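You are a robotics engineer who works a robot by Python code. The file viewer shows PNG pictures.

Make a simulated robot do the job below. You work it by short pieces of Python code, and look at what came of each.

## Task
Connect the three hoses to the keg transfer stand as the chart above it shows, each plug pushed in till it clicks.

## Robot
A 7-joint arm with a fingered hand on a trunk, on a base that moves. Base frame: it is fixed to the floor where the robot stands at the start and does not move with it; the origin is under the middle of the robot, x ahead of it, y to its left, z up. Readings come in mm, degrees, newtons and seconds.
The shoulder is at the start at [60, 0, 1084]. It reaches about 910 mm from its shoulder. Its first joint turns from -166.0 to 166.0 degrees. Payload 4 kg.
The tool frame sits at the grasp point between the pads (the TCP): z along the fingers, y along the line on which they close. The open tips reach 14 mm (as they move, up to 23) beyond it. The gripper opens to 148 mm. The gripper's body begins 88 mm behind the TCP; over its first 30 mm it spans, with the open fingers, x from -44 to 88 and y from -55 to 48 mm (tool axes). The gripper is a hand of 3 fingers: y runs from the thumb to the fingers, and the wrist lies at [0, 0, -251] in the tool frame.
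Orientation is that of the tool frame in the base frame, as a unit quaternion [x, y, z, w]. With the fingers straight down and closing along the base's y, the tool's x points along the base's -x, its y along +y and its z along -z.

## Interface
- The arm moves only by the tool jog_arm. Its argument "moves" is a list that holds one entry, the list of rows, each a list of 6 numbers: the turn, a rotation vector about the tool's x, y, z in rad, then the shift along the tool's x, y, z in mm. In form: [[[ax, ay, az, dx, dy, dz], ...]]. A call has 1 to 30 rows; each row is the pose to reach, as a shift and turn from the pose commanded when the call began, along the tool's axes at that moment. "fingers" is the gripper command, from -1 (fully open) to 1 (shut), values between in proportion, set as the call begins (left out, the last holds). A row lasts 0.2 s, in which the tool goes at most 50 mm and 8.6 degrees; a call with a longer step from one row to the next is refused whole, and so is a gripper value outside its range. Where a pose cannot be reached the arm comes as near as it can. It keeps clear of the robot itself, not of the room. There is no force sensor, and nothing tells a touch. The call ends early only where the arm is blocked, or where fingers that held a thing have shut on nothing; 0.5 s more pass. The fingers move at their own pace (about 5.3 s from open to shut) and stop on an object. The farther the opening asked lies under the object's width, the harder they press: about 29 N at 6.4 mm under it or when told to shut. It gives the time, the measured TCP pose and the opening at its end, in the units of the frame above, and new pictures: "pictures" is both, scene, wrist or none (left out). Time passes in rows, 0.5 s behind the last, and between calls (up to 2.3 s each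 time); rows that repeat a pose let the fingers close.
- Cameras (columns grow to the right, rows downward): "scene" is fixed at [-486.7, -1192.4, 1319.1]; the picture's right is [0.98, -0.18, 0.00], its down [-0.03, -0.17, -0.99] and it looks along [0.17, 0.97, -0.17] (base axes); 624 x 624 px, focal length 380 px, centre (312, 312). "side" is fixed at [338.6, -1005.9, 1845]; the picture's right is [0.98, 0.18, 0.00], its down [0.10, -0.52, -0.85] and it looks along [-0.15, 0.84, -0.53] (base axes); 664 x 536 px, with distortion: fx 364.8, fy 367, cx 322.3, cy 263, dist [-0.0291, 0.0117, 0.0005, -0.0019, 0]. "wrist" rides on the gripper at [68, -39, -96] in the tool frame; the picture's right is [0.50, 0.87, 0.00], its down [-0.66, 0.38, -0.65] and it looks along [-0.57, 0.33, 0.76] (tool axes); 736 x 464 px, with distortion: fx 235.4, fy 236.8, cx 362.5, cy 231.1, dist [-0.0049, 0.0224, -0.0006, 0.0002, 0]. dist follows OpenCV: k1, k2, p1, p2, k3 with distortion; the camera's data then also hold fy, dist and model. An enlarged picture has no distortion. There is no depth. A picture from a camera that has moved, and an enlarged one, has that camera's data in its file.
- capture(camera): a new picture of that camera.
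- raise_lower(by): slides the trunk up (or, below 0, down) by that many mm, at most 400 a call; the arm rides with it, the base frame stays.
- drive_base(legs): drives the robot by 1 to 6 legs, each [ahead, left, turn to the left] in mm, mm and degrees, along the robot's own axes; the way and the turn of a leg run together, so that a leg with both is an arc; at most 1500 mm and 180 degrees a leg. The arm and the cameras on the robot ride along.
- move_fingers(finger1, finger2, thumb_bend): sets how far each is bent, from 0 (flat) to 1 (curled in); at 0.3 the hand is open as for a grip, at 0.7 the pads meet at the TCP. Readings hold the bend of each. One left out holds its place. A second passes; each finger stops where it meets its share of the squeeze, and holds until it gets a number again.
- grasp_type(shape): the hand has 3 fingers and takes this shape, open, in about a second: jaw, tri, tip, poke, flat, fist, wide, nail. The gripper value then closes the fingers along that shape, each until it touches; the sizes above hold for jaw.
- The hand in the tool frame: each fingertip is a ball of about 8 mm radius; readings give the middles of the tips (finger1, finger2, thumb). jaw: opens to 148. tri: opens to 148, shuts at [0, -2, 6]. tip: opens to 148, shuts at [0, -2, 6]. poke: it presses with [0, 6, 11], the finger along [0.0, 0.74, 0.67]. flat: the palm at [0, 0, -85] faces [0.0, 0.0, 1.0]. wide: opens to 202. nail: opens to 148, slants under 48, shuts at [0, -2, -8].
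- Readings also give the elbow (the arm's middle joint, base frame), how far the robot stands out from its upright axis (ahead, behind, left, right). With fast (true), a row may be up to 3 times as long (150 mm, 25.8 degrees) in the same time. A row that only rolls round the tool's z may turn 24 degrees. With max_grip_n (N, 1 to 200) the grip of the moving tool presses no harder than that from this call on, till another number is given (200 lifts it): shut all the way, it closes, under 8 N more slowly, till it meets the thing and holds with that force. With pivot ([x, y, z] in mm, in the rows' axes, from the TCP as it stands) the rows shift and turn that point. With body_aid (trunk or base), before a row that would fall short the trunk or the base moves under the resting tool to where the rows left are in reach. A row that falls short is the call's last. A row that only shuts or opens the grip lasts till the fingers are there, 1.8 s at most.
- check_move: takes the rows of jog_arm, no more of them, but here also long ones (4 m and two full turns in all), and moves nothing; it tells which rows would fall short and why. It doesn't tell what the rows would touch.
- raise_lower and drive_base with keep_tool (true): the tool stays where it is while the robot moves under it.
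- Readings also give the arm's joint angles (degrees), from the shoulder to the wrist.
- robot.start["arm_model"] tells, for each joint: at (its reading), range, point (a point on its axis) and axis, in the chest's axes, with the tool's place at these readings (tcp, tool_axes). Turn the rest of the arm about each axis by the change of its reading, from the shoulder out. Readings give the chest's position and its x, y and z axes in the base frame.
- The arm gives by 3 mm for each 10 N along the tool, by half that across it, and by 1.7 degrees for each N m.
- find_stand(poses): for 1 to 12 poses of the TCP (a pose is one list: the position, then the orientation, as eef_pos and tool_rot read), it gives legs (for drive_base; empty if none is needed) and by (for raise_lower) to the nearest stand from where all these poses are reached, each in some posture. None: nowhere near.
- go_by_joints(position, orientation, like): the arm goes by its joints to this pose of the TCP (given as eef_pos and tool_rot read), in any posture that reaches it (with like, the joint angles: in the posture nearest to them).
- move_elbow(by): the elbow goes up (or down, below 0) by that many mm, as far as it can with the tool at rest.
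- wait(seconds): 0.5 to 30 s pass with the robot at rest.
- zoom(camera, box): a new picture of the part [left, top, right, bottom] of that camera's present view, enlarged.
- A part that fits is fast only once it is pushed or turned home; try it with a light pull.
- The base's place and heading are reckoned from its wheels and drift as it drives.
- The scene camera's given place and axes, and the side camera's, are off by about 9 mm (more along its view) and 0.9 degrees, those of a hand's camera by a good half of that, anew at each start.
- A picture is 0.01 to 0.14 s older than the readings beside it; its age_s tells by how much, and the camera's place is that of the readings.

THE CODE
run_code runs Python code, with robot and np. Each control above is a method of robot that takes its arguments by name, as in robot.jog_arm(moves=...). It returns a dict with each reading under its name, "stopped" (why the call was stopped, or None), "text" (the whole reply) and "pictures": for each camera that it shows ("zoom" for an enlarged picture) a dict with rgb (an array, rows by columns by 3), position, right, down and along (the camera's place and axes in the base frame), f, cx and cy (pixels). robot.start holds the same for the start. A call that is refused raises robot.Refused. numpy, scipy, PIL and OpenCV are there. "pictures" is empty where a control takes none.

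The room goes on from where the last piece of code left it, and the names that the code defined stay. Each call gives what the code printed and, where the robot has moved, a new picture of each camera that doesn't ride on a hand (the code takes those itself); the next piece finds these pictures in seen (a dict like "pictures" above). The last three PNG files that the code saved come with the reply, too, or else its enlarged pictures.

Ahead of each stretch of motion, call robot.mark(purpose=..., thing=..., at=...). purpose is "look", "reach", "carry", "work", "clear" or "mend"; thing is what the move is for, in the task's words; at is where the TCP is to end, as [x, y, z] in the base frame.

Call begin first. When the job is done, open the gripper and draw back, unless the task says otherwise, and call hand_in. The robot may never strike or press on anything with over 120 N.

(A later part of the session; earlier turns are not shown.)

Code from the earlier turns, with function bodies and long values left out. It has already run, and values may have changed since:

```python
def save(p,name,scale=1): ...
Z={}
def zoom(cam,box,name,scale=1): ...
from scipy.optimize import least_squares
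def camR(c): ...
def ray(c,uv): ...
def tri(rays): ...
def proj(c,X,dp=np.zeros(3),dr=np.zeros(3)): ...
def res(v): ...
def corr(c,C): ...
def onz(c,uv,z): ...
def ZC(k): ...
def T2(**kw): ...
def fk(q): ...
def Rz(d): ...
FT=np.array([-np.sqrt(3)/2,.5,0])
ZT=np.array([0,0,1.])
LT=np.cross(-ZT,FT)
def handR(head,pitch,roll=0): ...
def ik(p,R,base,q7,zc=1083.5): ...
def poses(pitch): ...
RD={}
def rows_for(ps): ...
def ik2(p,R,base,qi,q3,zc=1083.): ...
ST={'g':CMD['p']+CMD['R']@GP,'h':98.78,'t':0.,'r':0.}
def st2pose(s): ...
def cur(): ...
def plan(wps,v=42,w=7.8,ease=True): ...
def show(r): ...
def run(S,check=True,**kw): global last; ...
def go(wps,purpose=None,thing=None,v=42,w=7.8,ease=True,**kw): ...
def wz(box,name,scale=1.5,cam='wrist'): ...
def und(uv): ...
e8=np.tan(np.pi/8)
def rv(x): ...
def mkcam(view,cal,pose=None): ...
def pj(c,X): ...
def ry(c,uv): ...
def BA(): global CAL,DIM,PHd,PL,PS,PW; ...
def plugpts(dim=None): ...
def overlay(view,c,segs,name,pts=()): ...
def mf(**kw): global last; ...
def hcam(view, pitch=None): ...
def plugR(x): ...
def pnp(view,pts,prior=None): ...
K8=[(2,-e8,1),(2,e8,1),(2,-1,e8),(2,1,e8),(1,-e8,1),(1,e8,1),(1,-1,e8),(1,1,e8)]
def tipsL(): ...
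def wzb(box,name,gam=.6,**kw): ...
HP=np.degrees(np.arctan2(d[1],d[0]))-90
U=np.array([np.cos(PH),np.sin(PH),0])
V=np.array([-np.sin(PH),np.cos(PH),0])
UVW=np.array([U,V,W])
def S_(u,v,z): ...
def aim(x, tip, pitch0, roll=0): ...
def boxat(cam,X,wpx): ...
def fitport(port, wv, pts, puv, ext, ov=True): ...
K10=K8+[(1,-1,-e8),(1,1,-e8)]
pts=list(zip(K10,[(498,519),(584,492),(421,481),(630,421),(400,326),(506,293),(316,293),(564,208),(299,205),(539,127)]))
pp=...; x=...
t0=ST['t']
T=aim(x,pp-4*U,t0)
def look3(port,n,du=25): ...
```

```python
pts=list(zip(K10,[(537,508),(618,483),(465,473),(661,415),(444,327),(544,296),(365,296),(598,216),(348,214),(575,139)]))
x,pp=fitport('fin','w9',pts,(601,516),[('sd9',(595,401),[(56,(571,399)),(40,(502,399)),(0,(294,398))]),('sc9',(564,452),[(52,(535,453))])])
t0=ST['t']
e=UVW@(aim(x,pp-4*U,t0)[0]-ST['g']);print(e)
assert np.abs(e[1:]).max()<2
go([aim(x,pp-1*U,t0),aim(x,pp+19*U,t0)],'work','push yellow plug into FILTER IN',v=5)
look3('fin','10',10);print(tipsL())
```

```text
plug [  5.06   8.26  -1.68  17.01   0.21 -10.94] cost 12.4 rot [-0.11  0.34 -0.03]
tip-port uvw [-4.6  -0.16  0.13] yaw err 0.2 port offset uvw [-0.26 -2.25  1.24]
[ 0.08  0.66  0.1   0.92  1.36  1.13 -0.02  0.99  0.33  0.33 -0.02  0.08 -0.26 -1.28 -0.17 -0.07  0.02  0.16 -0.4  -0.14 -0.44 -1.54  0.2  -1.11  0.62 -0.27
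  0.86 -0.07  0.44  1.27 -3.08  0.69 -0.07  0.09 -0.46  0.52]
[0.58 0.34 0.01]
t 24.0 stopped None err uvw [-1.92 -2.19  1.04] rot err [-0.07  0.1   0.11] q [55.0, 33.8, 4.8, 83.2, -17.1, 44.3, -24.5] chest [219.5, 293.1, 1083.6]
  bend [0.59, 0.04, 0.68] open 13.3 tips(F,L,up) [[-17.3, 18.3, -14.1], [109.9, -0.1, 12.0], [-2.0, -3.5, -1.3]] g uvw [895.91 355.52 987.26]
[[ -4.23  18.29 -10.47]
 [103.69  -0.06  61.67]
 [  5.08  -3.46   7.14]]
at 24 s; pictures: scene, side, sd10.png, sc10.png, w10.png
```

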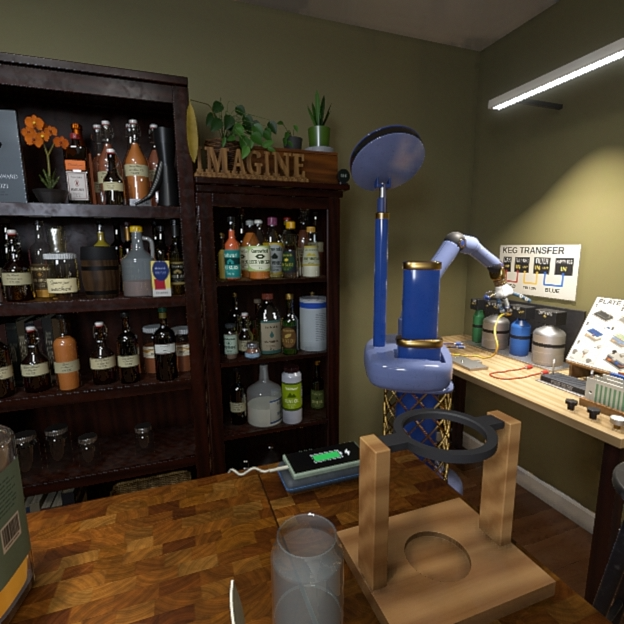

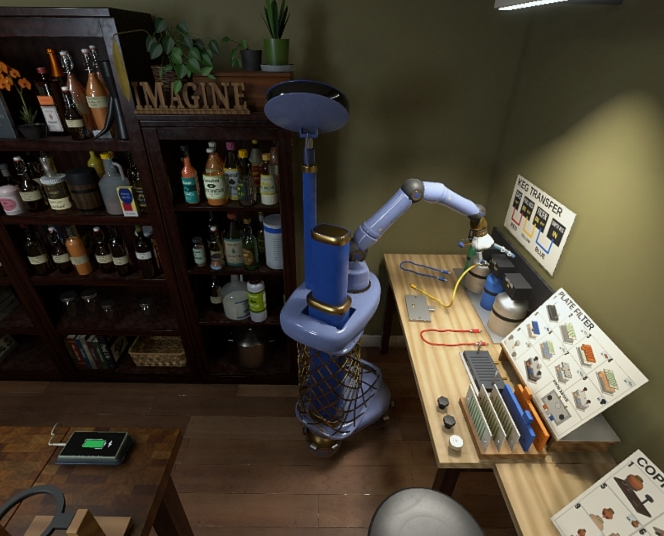

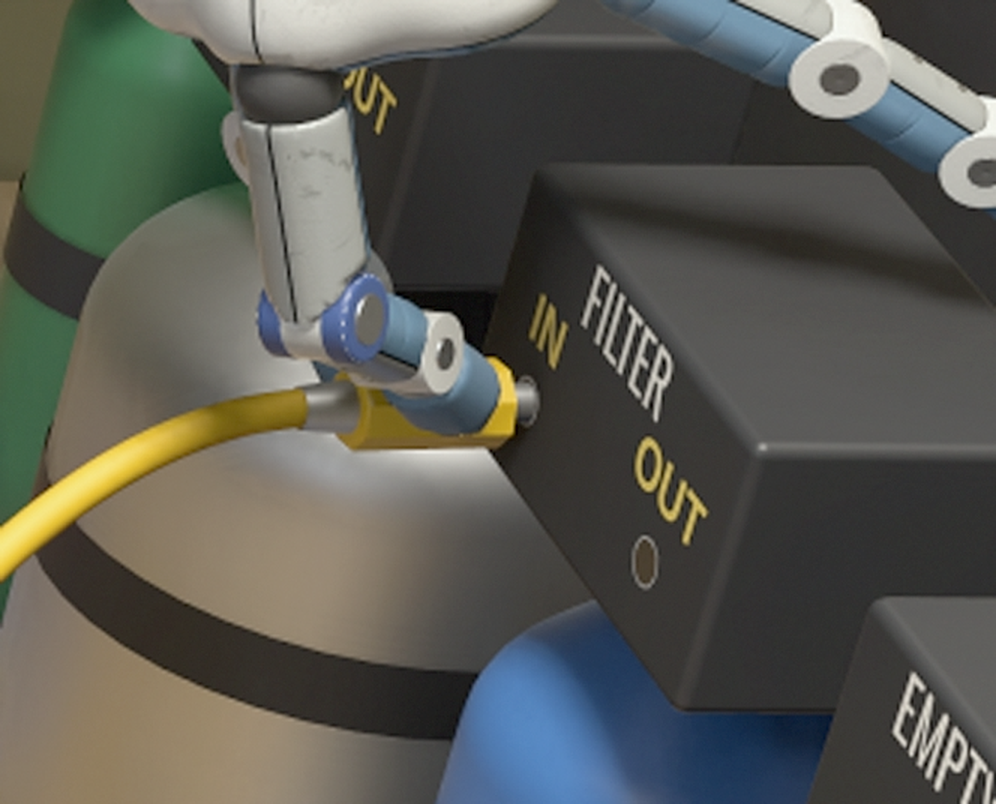

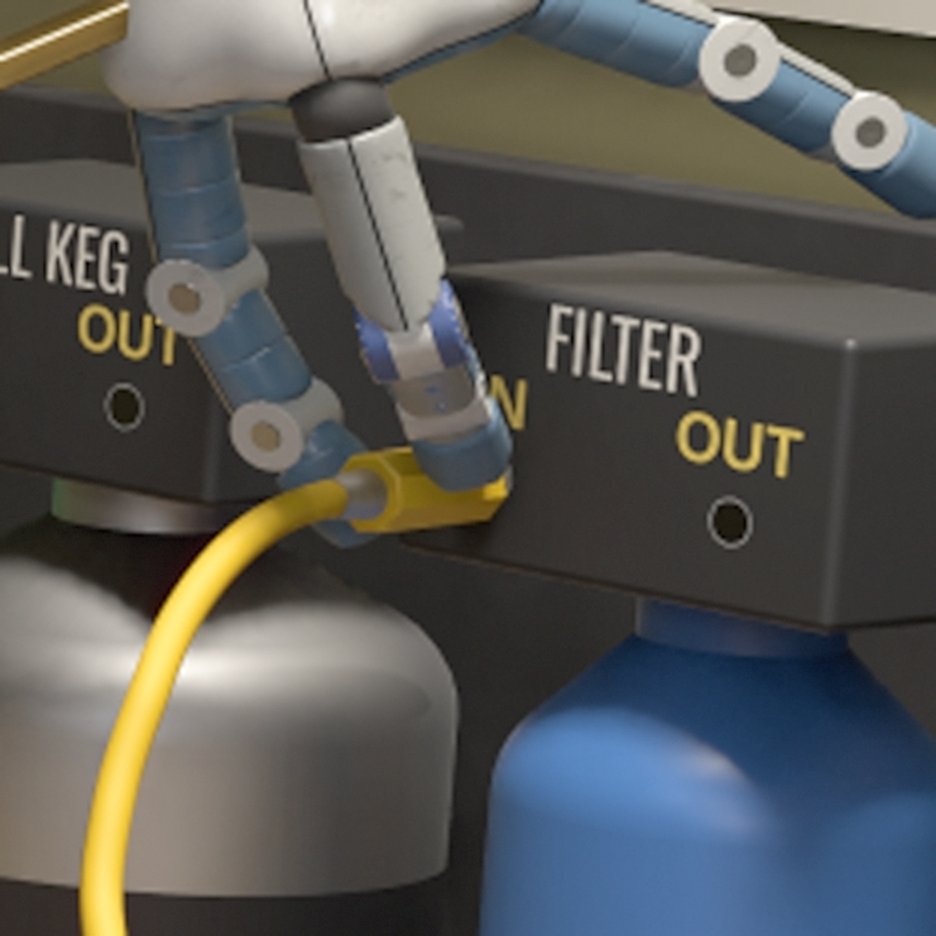

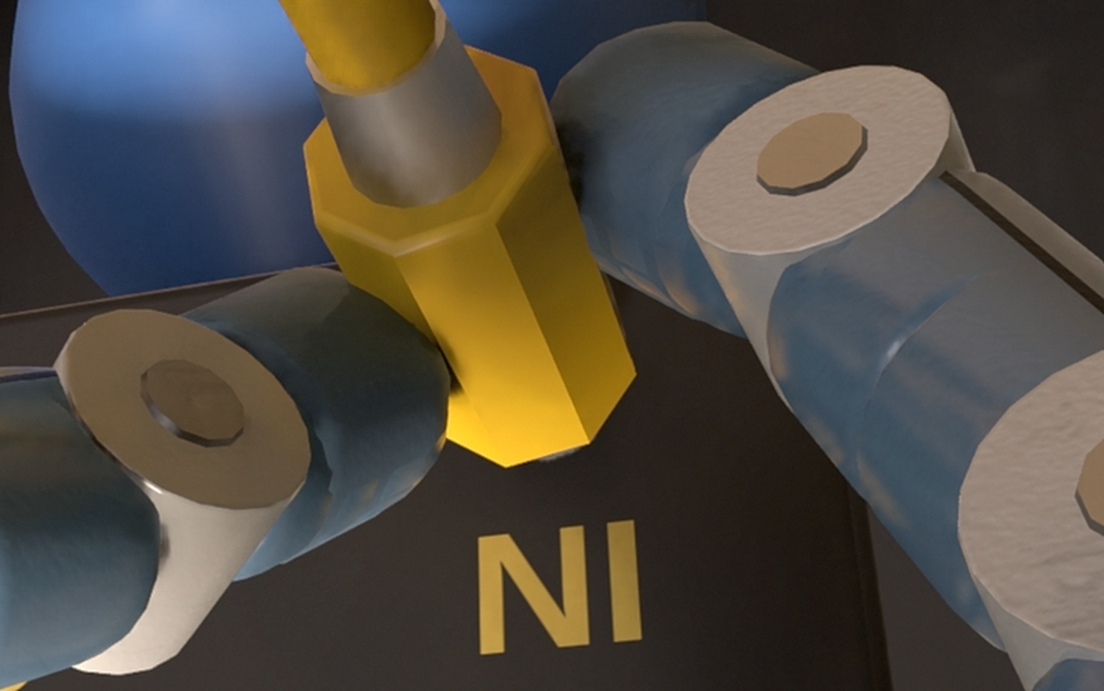

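```python
pts=list(zip(K10,[(506,467),(589,443),(446,437),(635,374),(396,256),(496,225),(317,226),(553,144),(305,146),(535,69)]));del pts[2]
x2=pnp('w10',pts);print((tipsL()-x2[:3])@plugR(x2))
def sdu(view,port,puv,q):
    cc=mkcam(view,CAL);o=pj(cc,PW[port])-puv;a,d=ry(cc,np.array(q)+o);t=((PW[port]-a)@V)/(d@V);return UVW@(a+t*d-PW[port])
print('tail before',sdu('sd9','fin',(595,401),(294,398)),'now',sdu('sd10','fin',(526,401),(306,409)))
```

```text
plug x,y,z,yaw,noseup,roll [ 0.77  5.34 -3.91 18.1   1.98 -9.84] rms 1.0
[[ -0.96  14.77  -4.07]
 [ 98.37 -47.18  54.96]
 [  1.75 -11.44   9.18]]
tail before [-60.42  -0.     0.11] now [-43.6   -0.    -2.32]
at 24 s; pictures: none, as the robot has not moved
```

```python
go([(ST['g']+7*U+1.2*V+[0,0,2],ST['h'],ST['t'])],'work','push yellow plug into FILTER IN',v=4,ease=False)
look3('fin','11',10);print(tipsL())
```

```text
t 24.8 stopped None err uvw [-2.6  -1.86  0.54] rot err [-0.09  0.28  0.02] q [54.9, 35.0, 4.8, 80.9, -17.0, 45.5, -24.8] chest [219.6, 293.1, 1083.6]
  bend [0.59, 0.04, 0.68] open 13.6 tips(F,L,up) [[-17.5, 17.4, -12.2], [109.9, -0.1, 12.0], [-2.4, -4.2, -2.2]] g uvw [902.91 356.72 989.26]
[[ -5.21  17.41  -8.82]
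 [103.69  -0.06  61.67]
 [  5.05  -4.16   6.16]]
at 25 s; pictures: scene, side, sd11.png, sc11.png, w11.png
```

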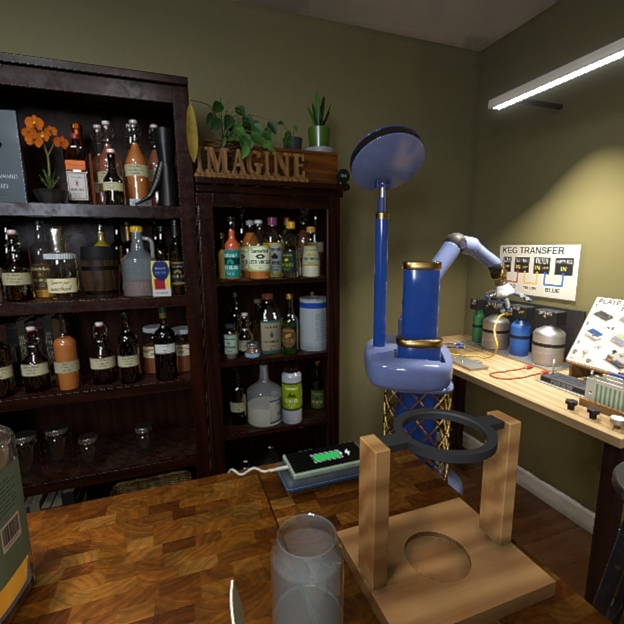

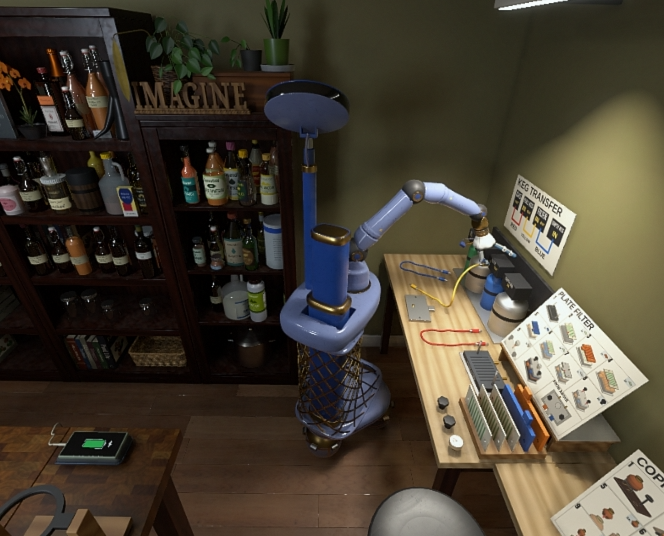

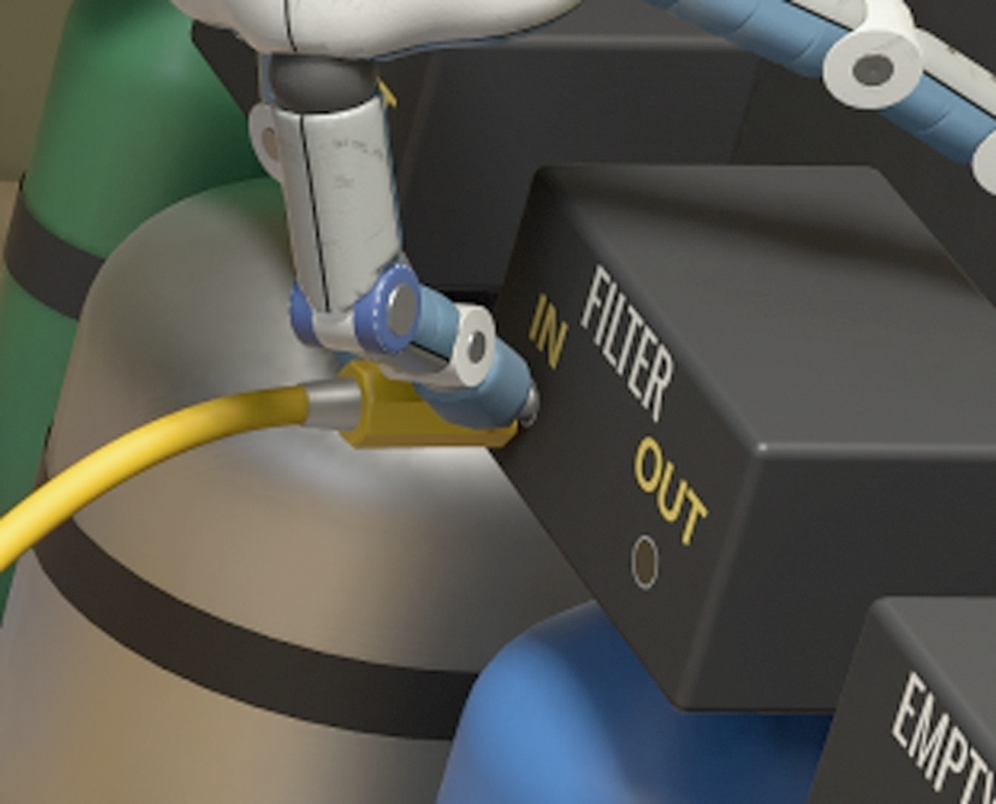

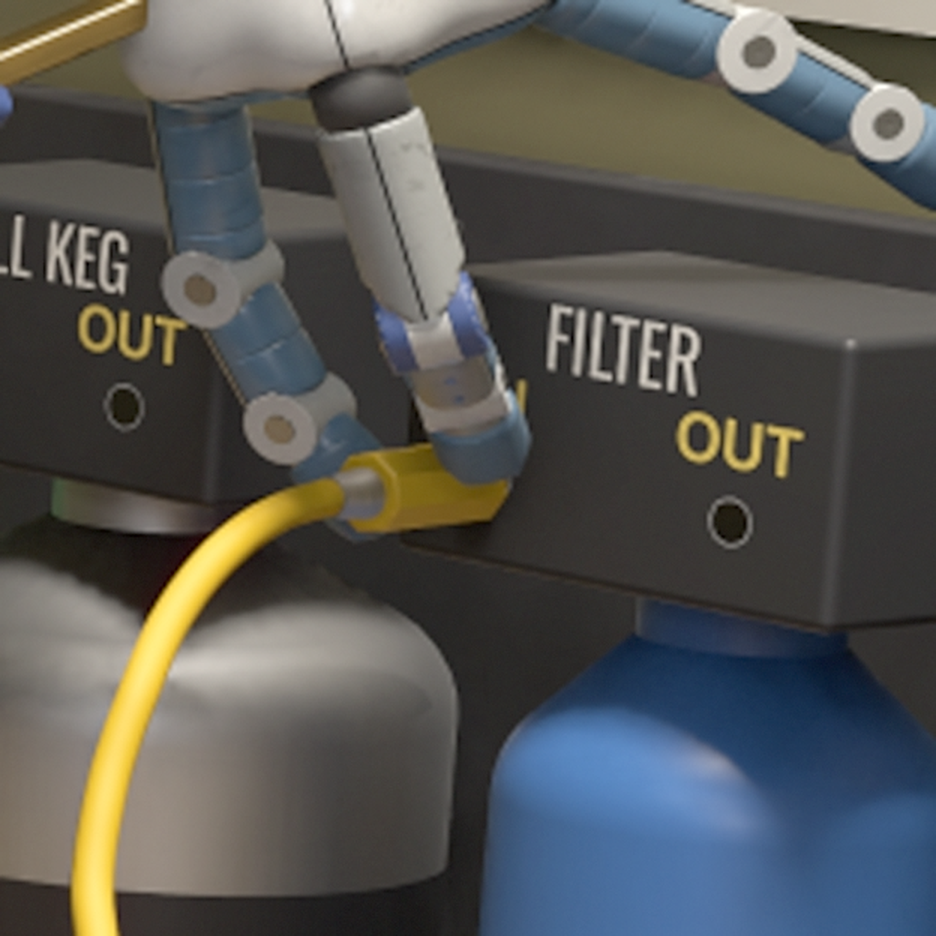

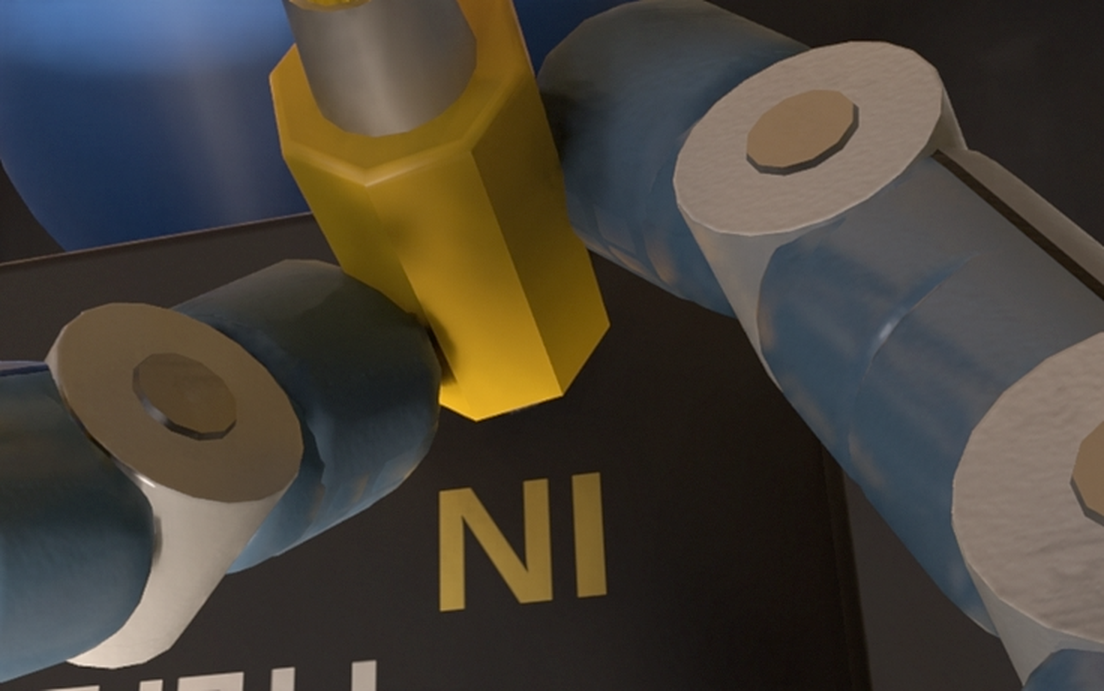

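```python
robot.mark(purpose='work',thing='push yellow plug into FILTER IN',at=[float(a) for a in (pp-40*U).round()])
mf(finger1=0.615,thumb_bend=0.625)
go([(pp-47*U+[0,0,-1.5],HP-8,ST['t'])],v=14)
mf(finger1=0.675,thumb_bend=0.675)
def look3(port,n,du=25,box=[285,115,465,260]):
    wzb(boxat('side',PW[port]-du*U,34),'sd'+n,cam='side',gam=.7);wzb(boxat('scene',PW[port]-du*U,34),'sc'+n,cam='scene',gam=.7)
    wzb(box,'w'+n,gam=.8)
look3('fin','12',10);print(tipsL())
```

```text
t 26.1 stopped None err uvw [-0.27 -0.61 -0.66] rot err [-0.02 -0.05  0.13] q [54.9, 35.0, 4.8, 80.9, -17.1, 45.1, -24.7] chest [220.2, 293.3, 1083.6]
  bend [0.6, 0.04, 0.62] open 26.4 tips(F,L,up) [[-13.9, 22.1, -6.0], [109.9, -0.1, 12.0], [-11.3, -19.4, -4.9]] g uvw [902.91 356.72 989.26]
t 27.4 stopped None err uvw [-0.75 -1.59  0.74] rot err [ 0.05 -0.27  0.16] q [58.0, 29.8, 8.3, 90.9, -16.4, 39.0, -33.0] chest [220.1, 293.3, 1083.6]
  bend [0.61, 0.04, 0.62] open 25.7 tips(F,L,up) [[-12.2, 20.9, -6.0], [109.9, -0.1, 12.0], [-11.4, -20.4, -6.4]] g uvw [872.21 361.94 984.06]
t 28.4 stopped None err uvw [-0.11 -3.31  0.04] rot err [-0.09 -0.07  0.02] q [58.1, 29.8, 8.3, 90.9, -16.3, 39.0, -33.1] chest [220.1, 293.3, 1083.6]
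  bend [0.67, 0.04, 0.67] open 9.2 tips(F,L,up) [[-7.5, 12.3, -5.9], [109.9, -0.1, 12.0], [-7.2, -12.0, -5.4]] g uvw [872.21 361.94 984.06]
[[  1.68  12.33   0.79]
 [103.69  -0.06  61.67]
 [  1.84 -12.02   1.4 ]]
at 28 s; pictures: scene, side, sd12.png, sc12.png, w12.png
```

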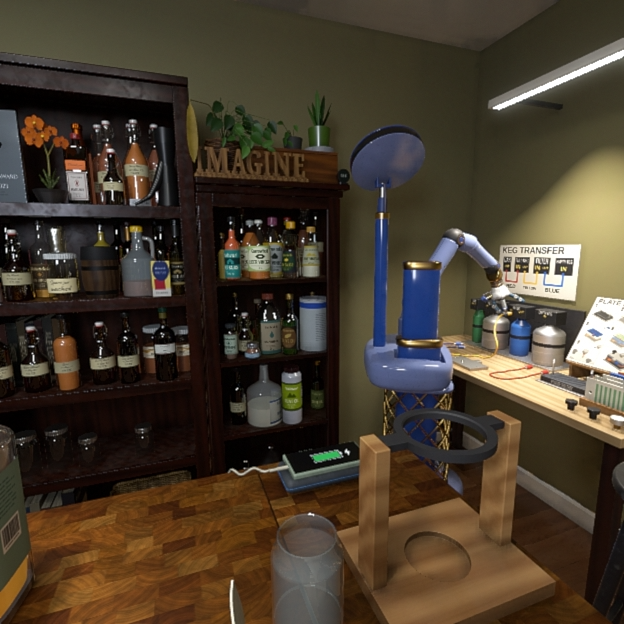

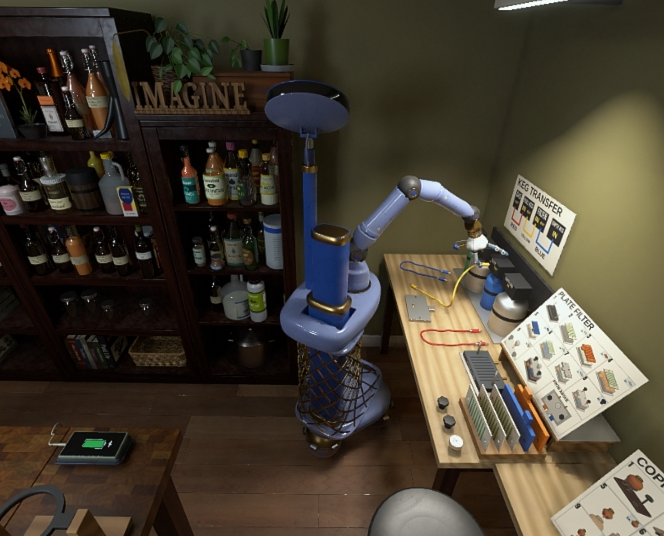

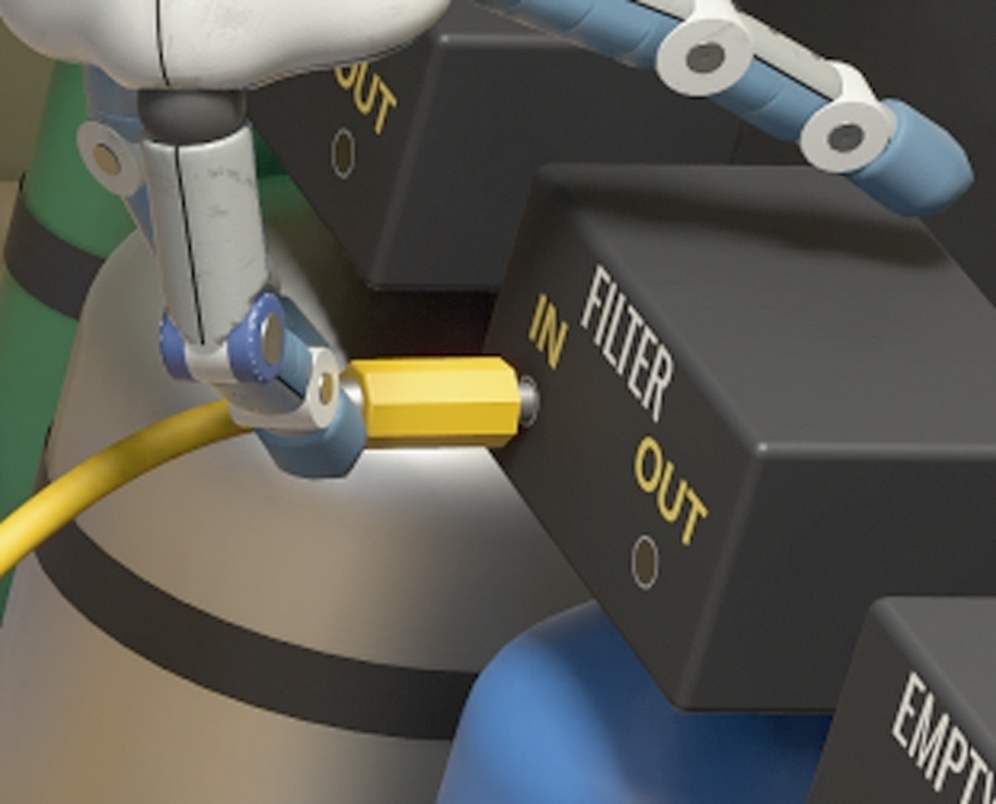

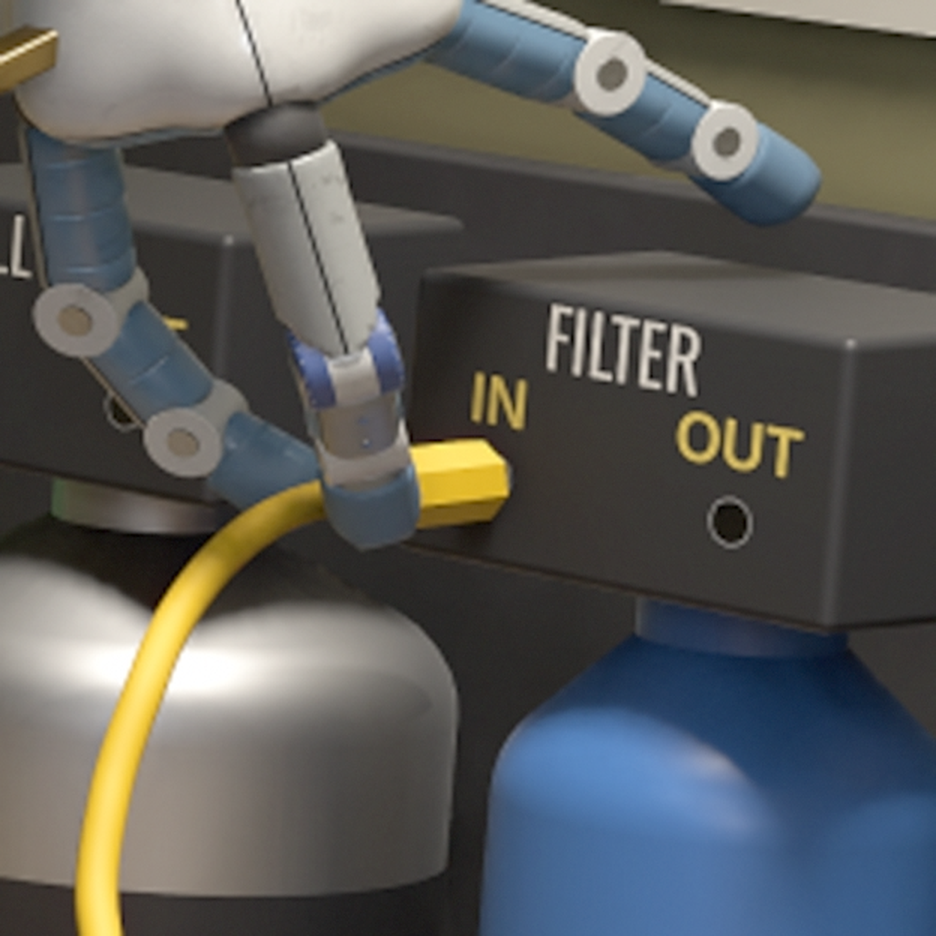

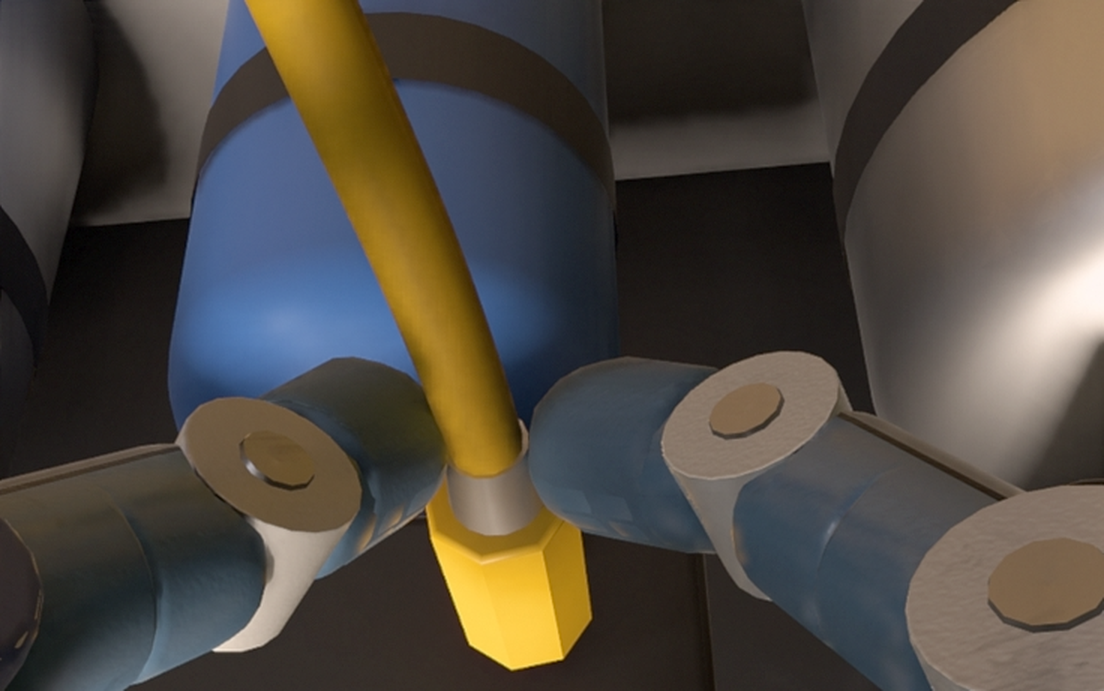

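```python
go([(ST['g']+15*U,ST['h'],ST['t'])],'work','push yellow plug into FILTER IN',v=5,ease=False)
look3('fin','13',10);print(tipsL())
```

```text
t 29.5 stopped None err uvw [-1.99 -1.05 -2.16] rot err [-0.23  0.12 -0.13] q [58.2, 32.1, 8.3, 87.1, -16.1, 40.8, -33.8] chest [220.0, 293.1, 1083.6]
  bend [0.65, 0.04, 0.66] open 15.3 tips(F,L,up) [[-1.6, 17.6, -7.2], [109.9, -0.1, 12.0], [-7.0, -12.0, -4.2]] g uvw [887.21 361.94 984.06]
[[  7.65  17.57   1.82]
 [103.69  -0.06  61.67]
 [  1.51 -11.99   2.56]]
at 30 s; pictures: scene, side, sd13.png, sc13.png, w13.png
```

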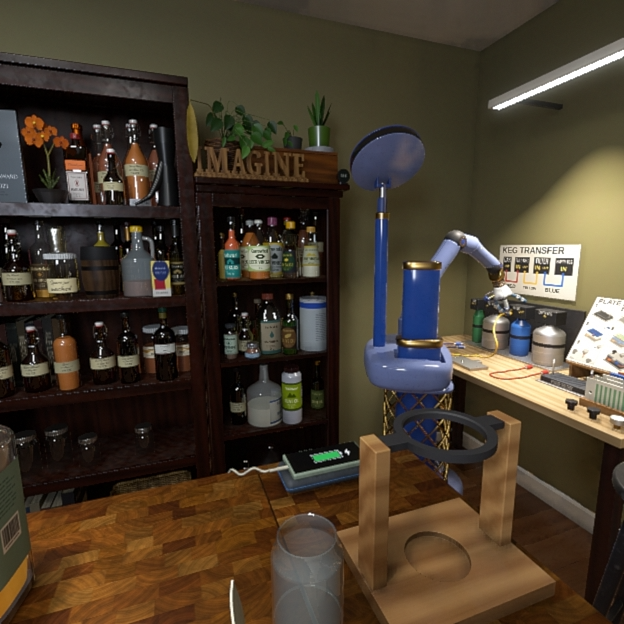

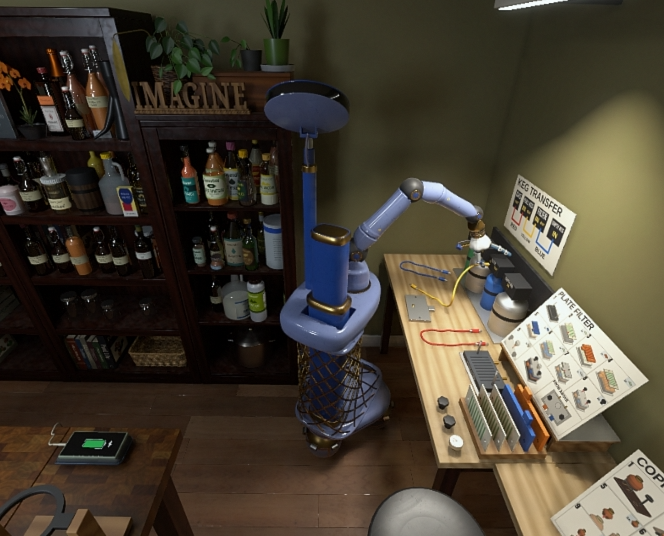

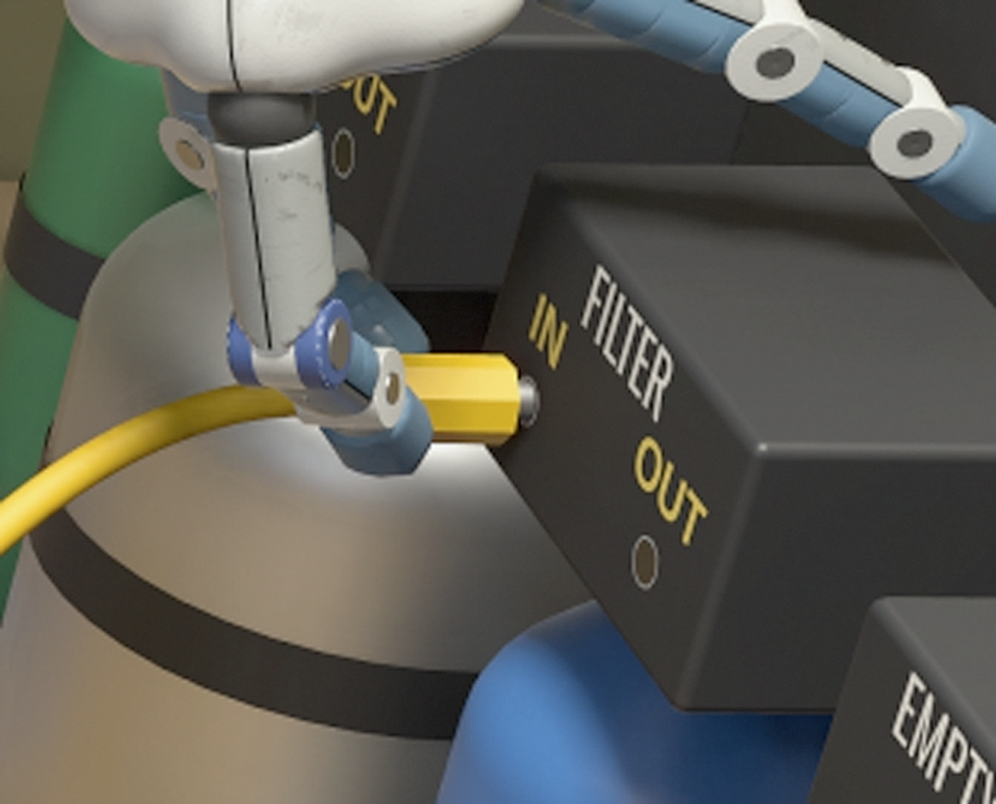

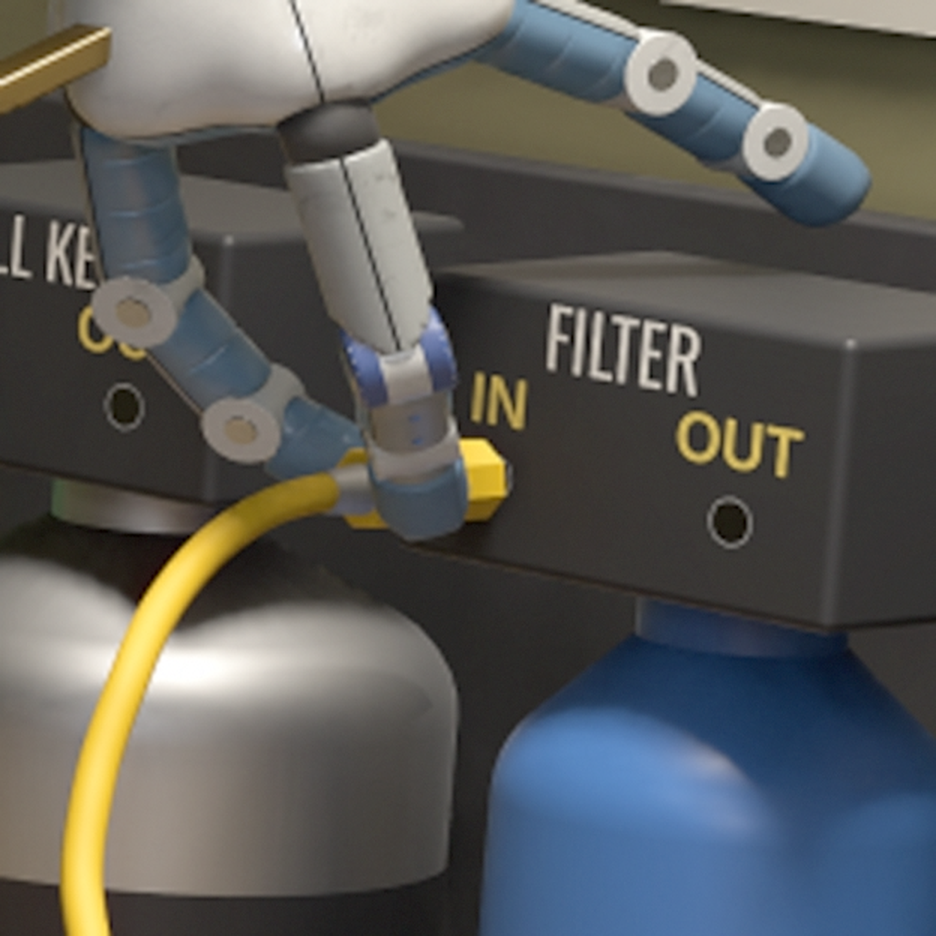

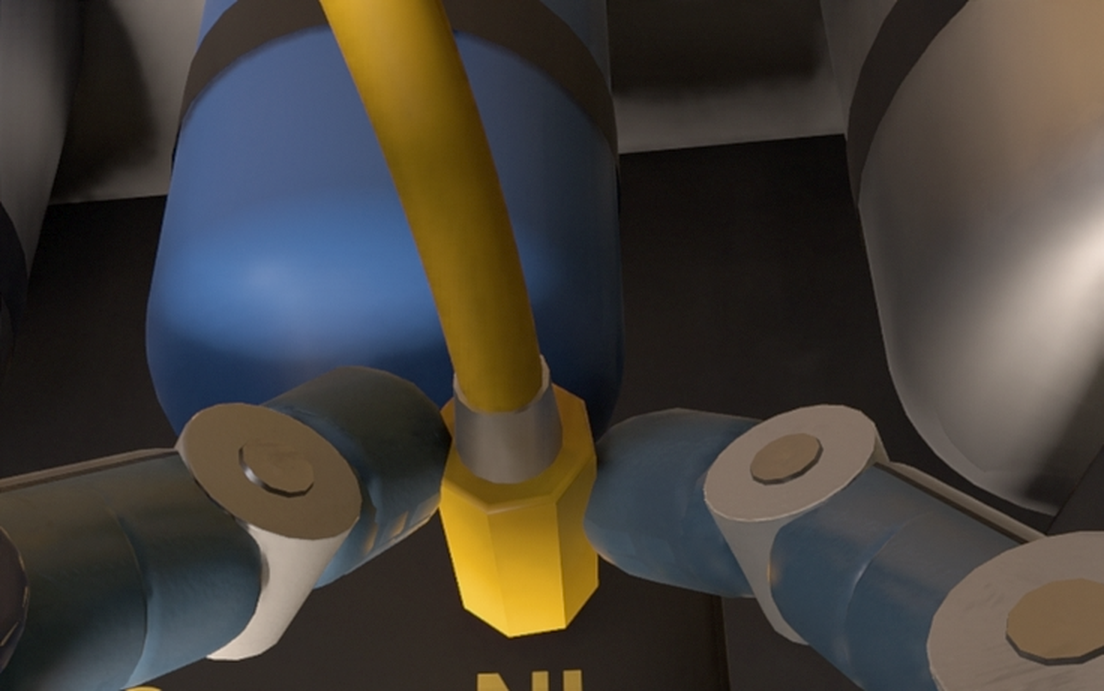

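```python
go([(ST['g']+12*U,ST['h'],ST['t'])],'work','push yellow plug into FILTER IN',v=4,ease=False)
look3('fin','14',10);print(tipsL())
for v,pu,q in [('sd8',(664,413),(677,66)),('sd9',(595,401),(793,82)),('sd10',(526,401),(840,79)),('sd11',(526,401),(872,70)),('sd12',(526,401),(706,58)),('sd13',(526,401),(776,62))]:
    c=RD[v]['cmd'];X=c['p']+c['R']@(76*FT-8*LT-54*ZT);cc=mkcam(v,CAL);e=(np.array(q)-pu)-(pj(cc,X)-pj(cc,PW['fin']));print(v,e/(pj(cc,X+U)-pj(cc,X))[0])
```

```text
t 30.6 stopped None err uvw [-3.13 -0.85  0.34] rot err [ 0.    0.04 -0.2 ] q [58.1, 34.0, 8.4, 83.7, -15.9, 42.2, -34.3] chest [219.7, 293.2, 1083.6]
  bend [0.65, 0.04, 0.67] open 12.5 tips(F,L,up) [[-12.8, 11.9, -6.4], [109.9, -0.1, 12.0], [-7.8, -14.5, -8.2]] g uvw [899.21 361.94 984.06]
[[ -2.97  11.88  -1.64]
 [103.69  -0.06  61.67]
 [  2.3  -14.54  -1.44]]
sd8 [-1.28 -1.31]
sd9 [-1.62 -1.01]
sd10 [-3.14 -1.95]
sd11 [-4.04 -1.4 ]
sd12 [-1.39 -1.35]
sd13 [-2.86 -0.71]
at 31 s; pictures: scene, side, sd14.png, sc14.png, w14.png
```

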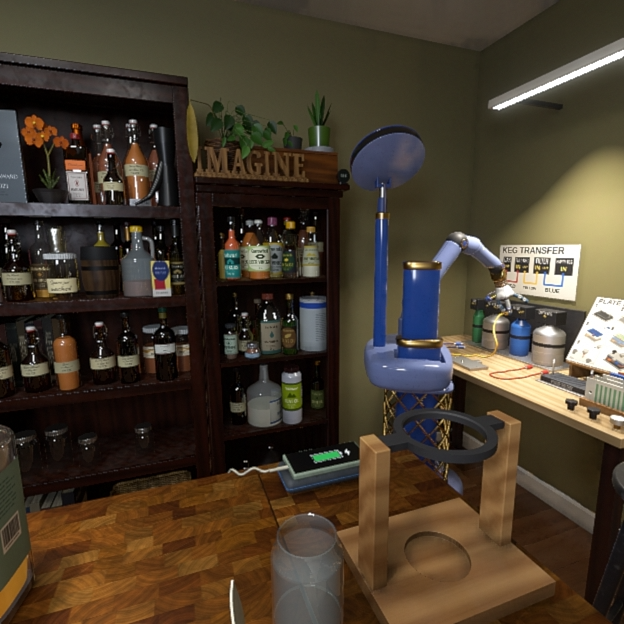

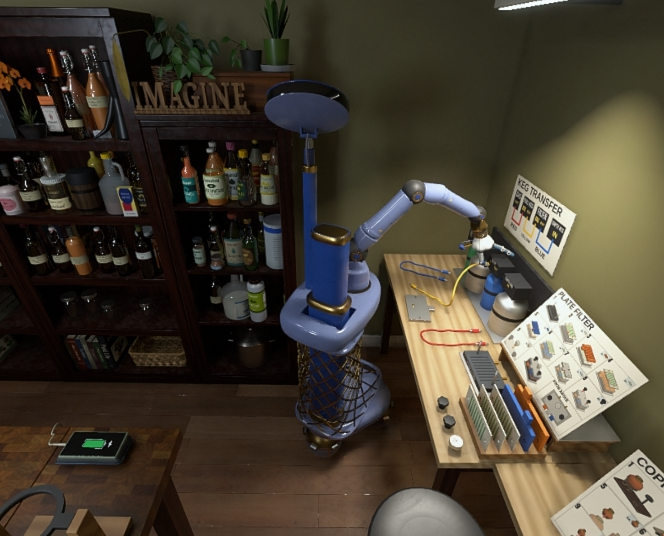

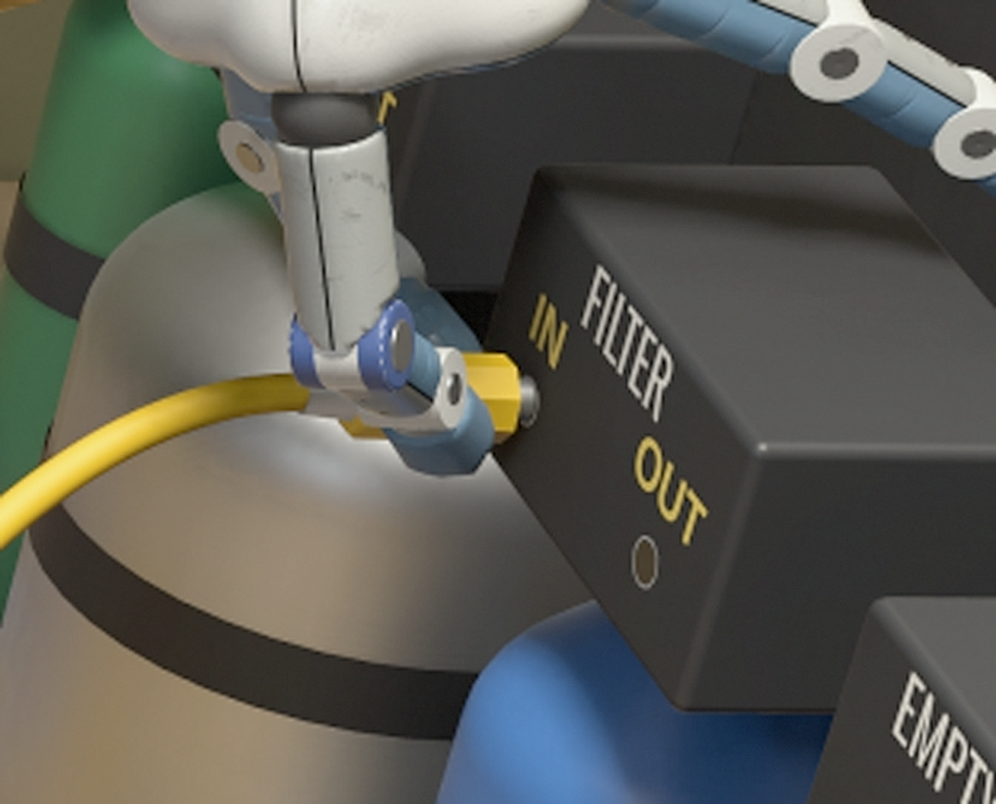

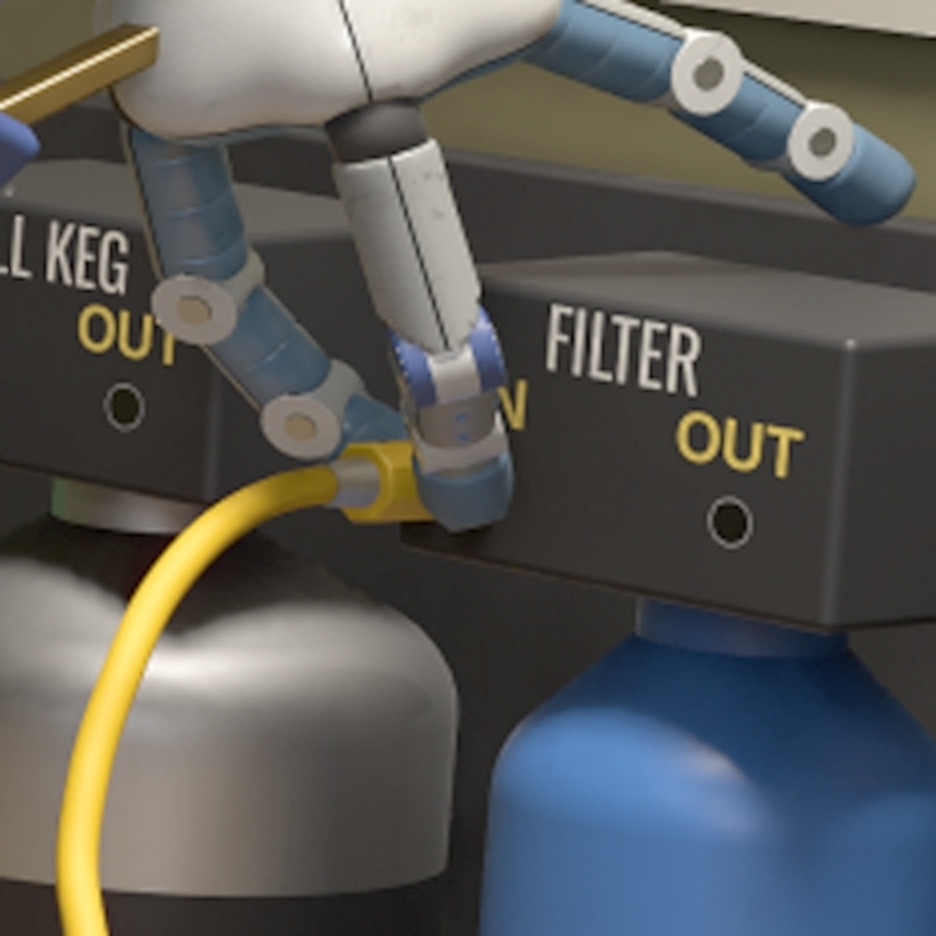

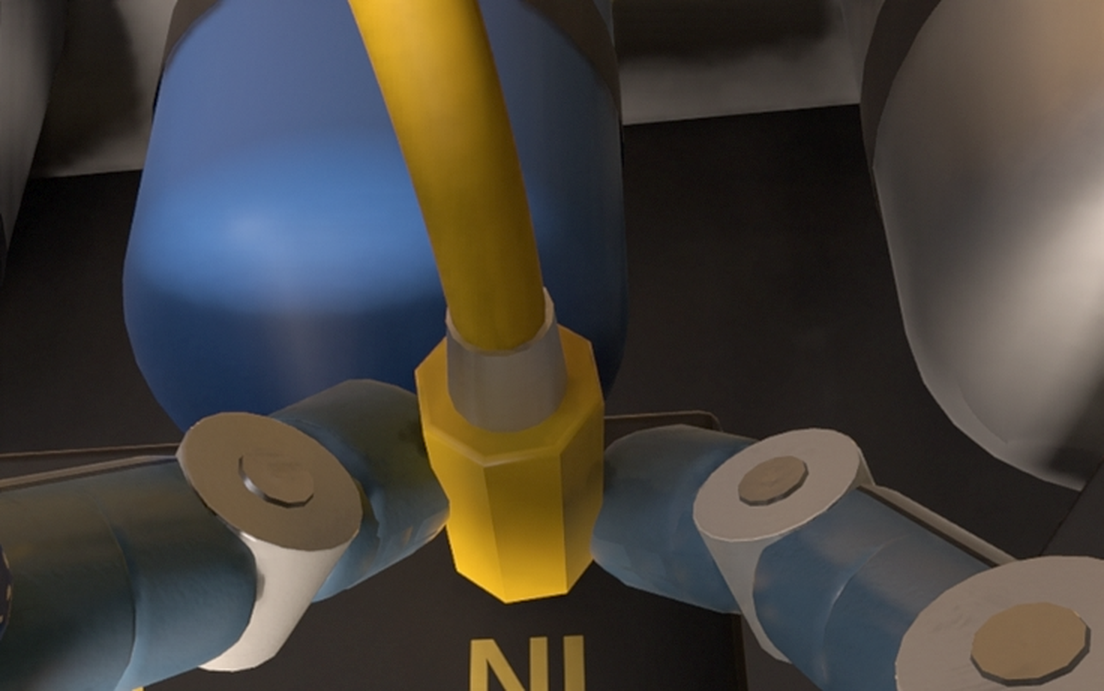

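```python
print(Z['w14']['age_s'],Z['sd14']['age_s'],Z['sc14']['age_s'])
go([(ST['g']-10*U,ST['h'],ST['t'])],'work','light pull on yellow plug',v=5,ease=False)
look3('fin','15',10);print(tipsL());print(Z['w15']['age_s'])
```

```text
0.035 0.023 0.026
t 31.9 stopped None err uvw [ 0.53 -1.87  1.54] rot err [-0.13 -0.17  0.01] q [58.1, 32.6, 8.2, 86.2, -16.1, 40.8, -33.9] chest [220.1, 293.4, 1083.7]
  bend [0.64, 0.04, 0.68] open 15.1 tips(F,L,up) [[-11.0, 13.7, -6.8], [109.9, -0.1, 12.0], [-9.3, -14.7, -9.0]] g uvw [889.21 361.94 984.06]
[[ -1.18  13.74  -1.35]
 [103.69  -0.06  61.67]
 [  1.22 -14.72  -2.74]]
0.022
at 33 s; pictures: scene, side, sd15.png, sc15.png, w15.png
```

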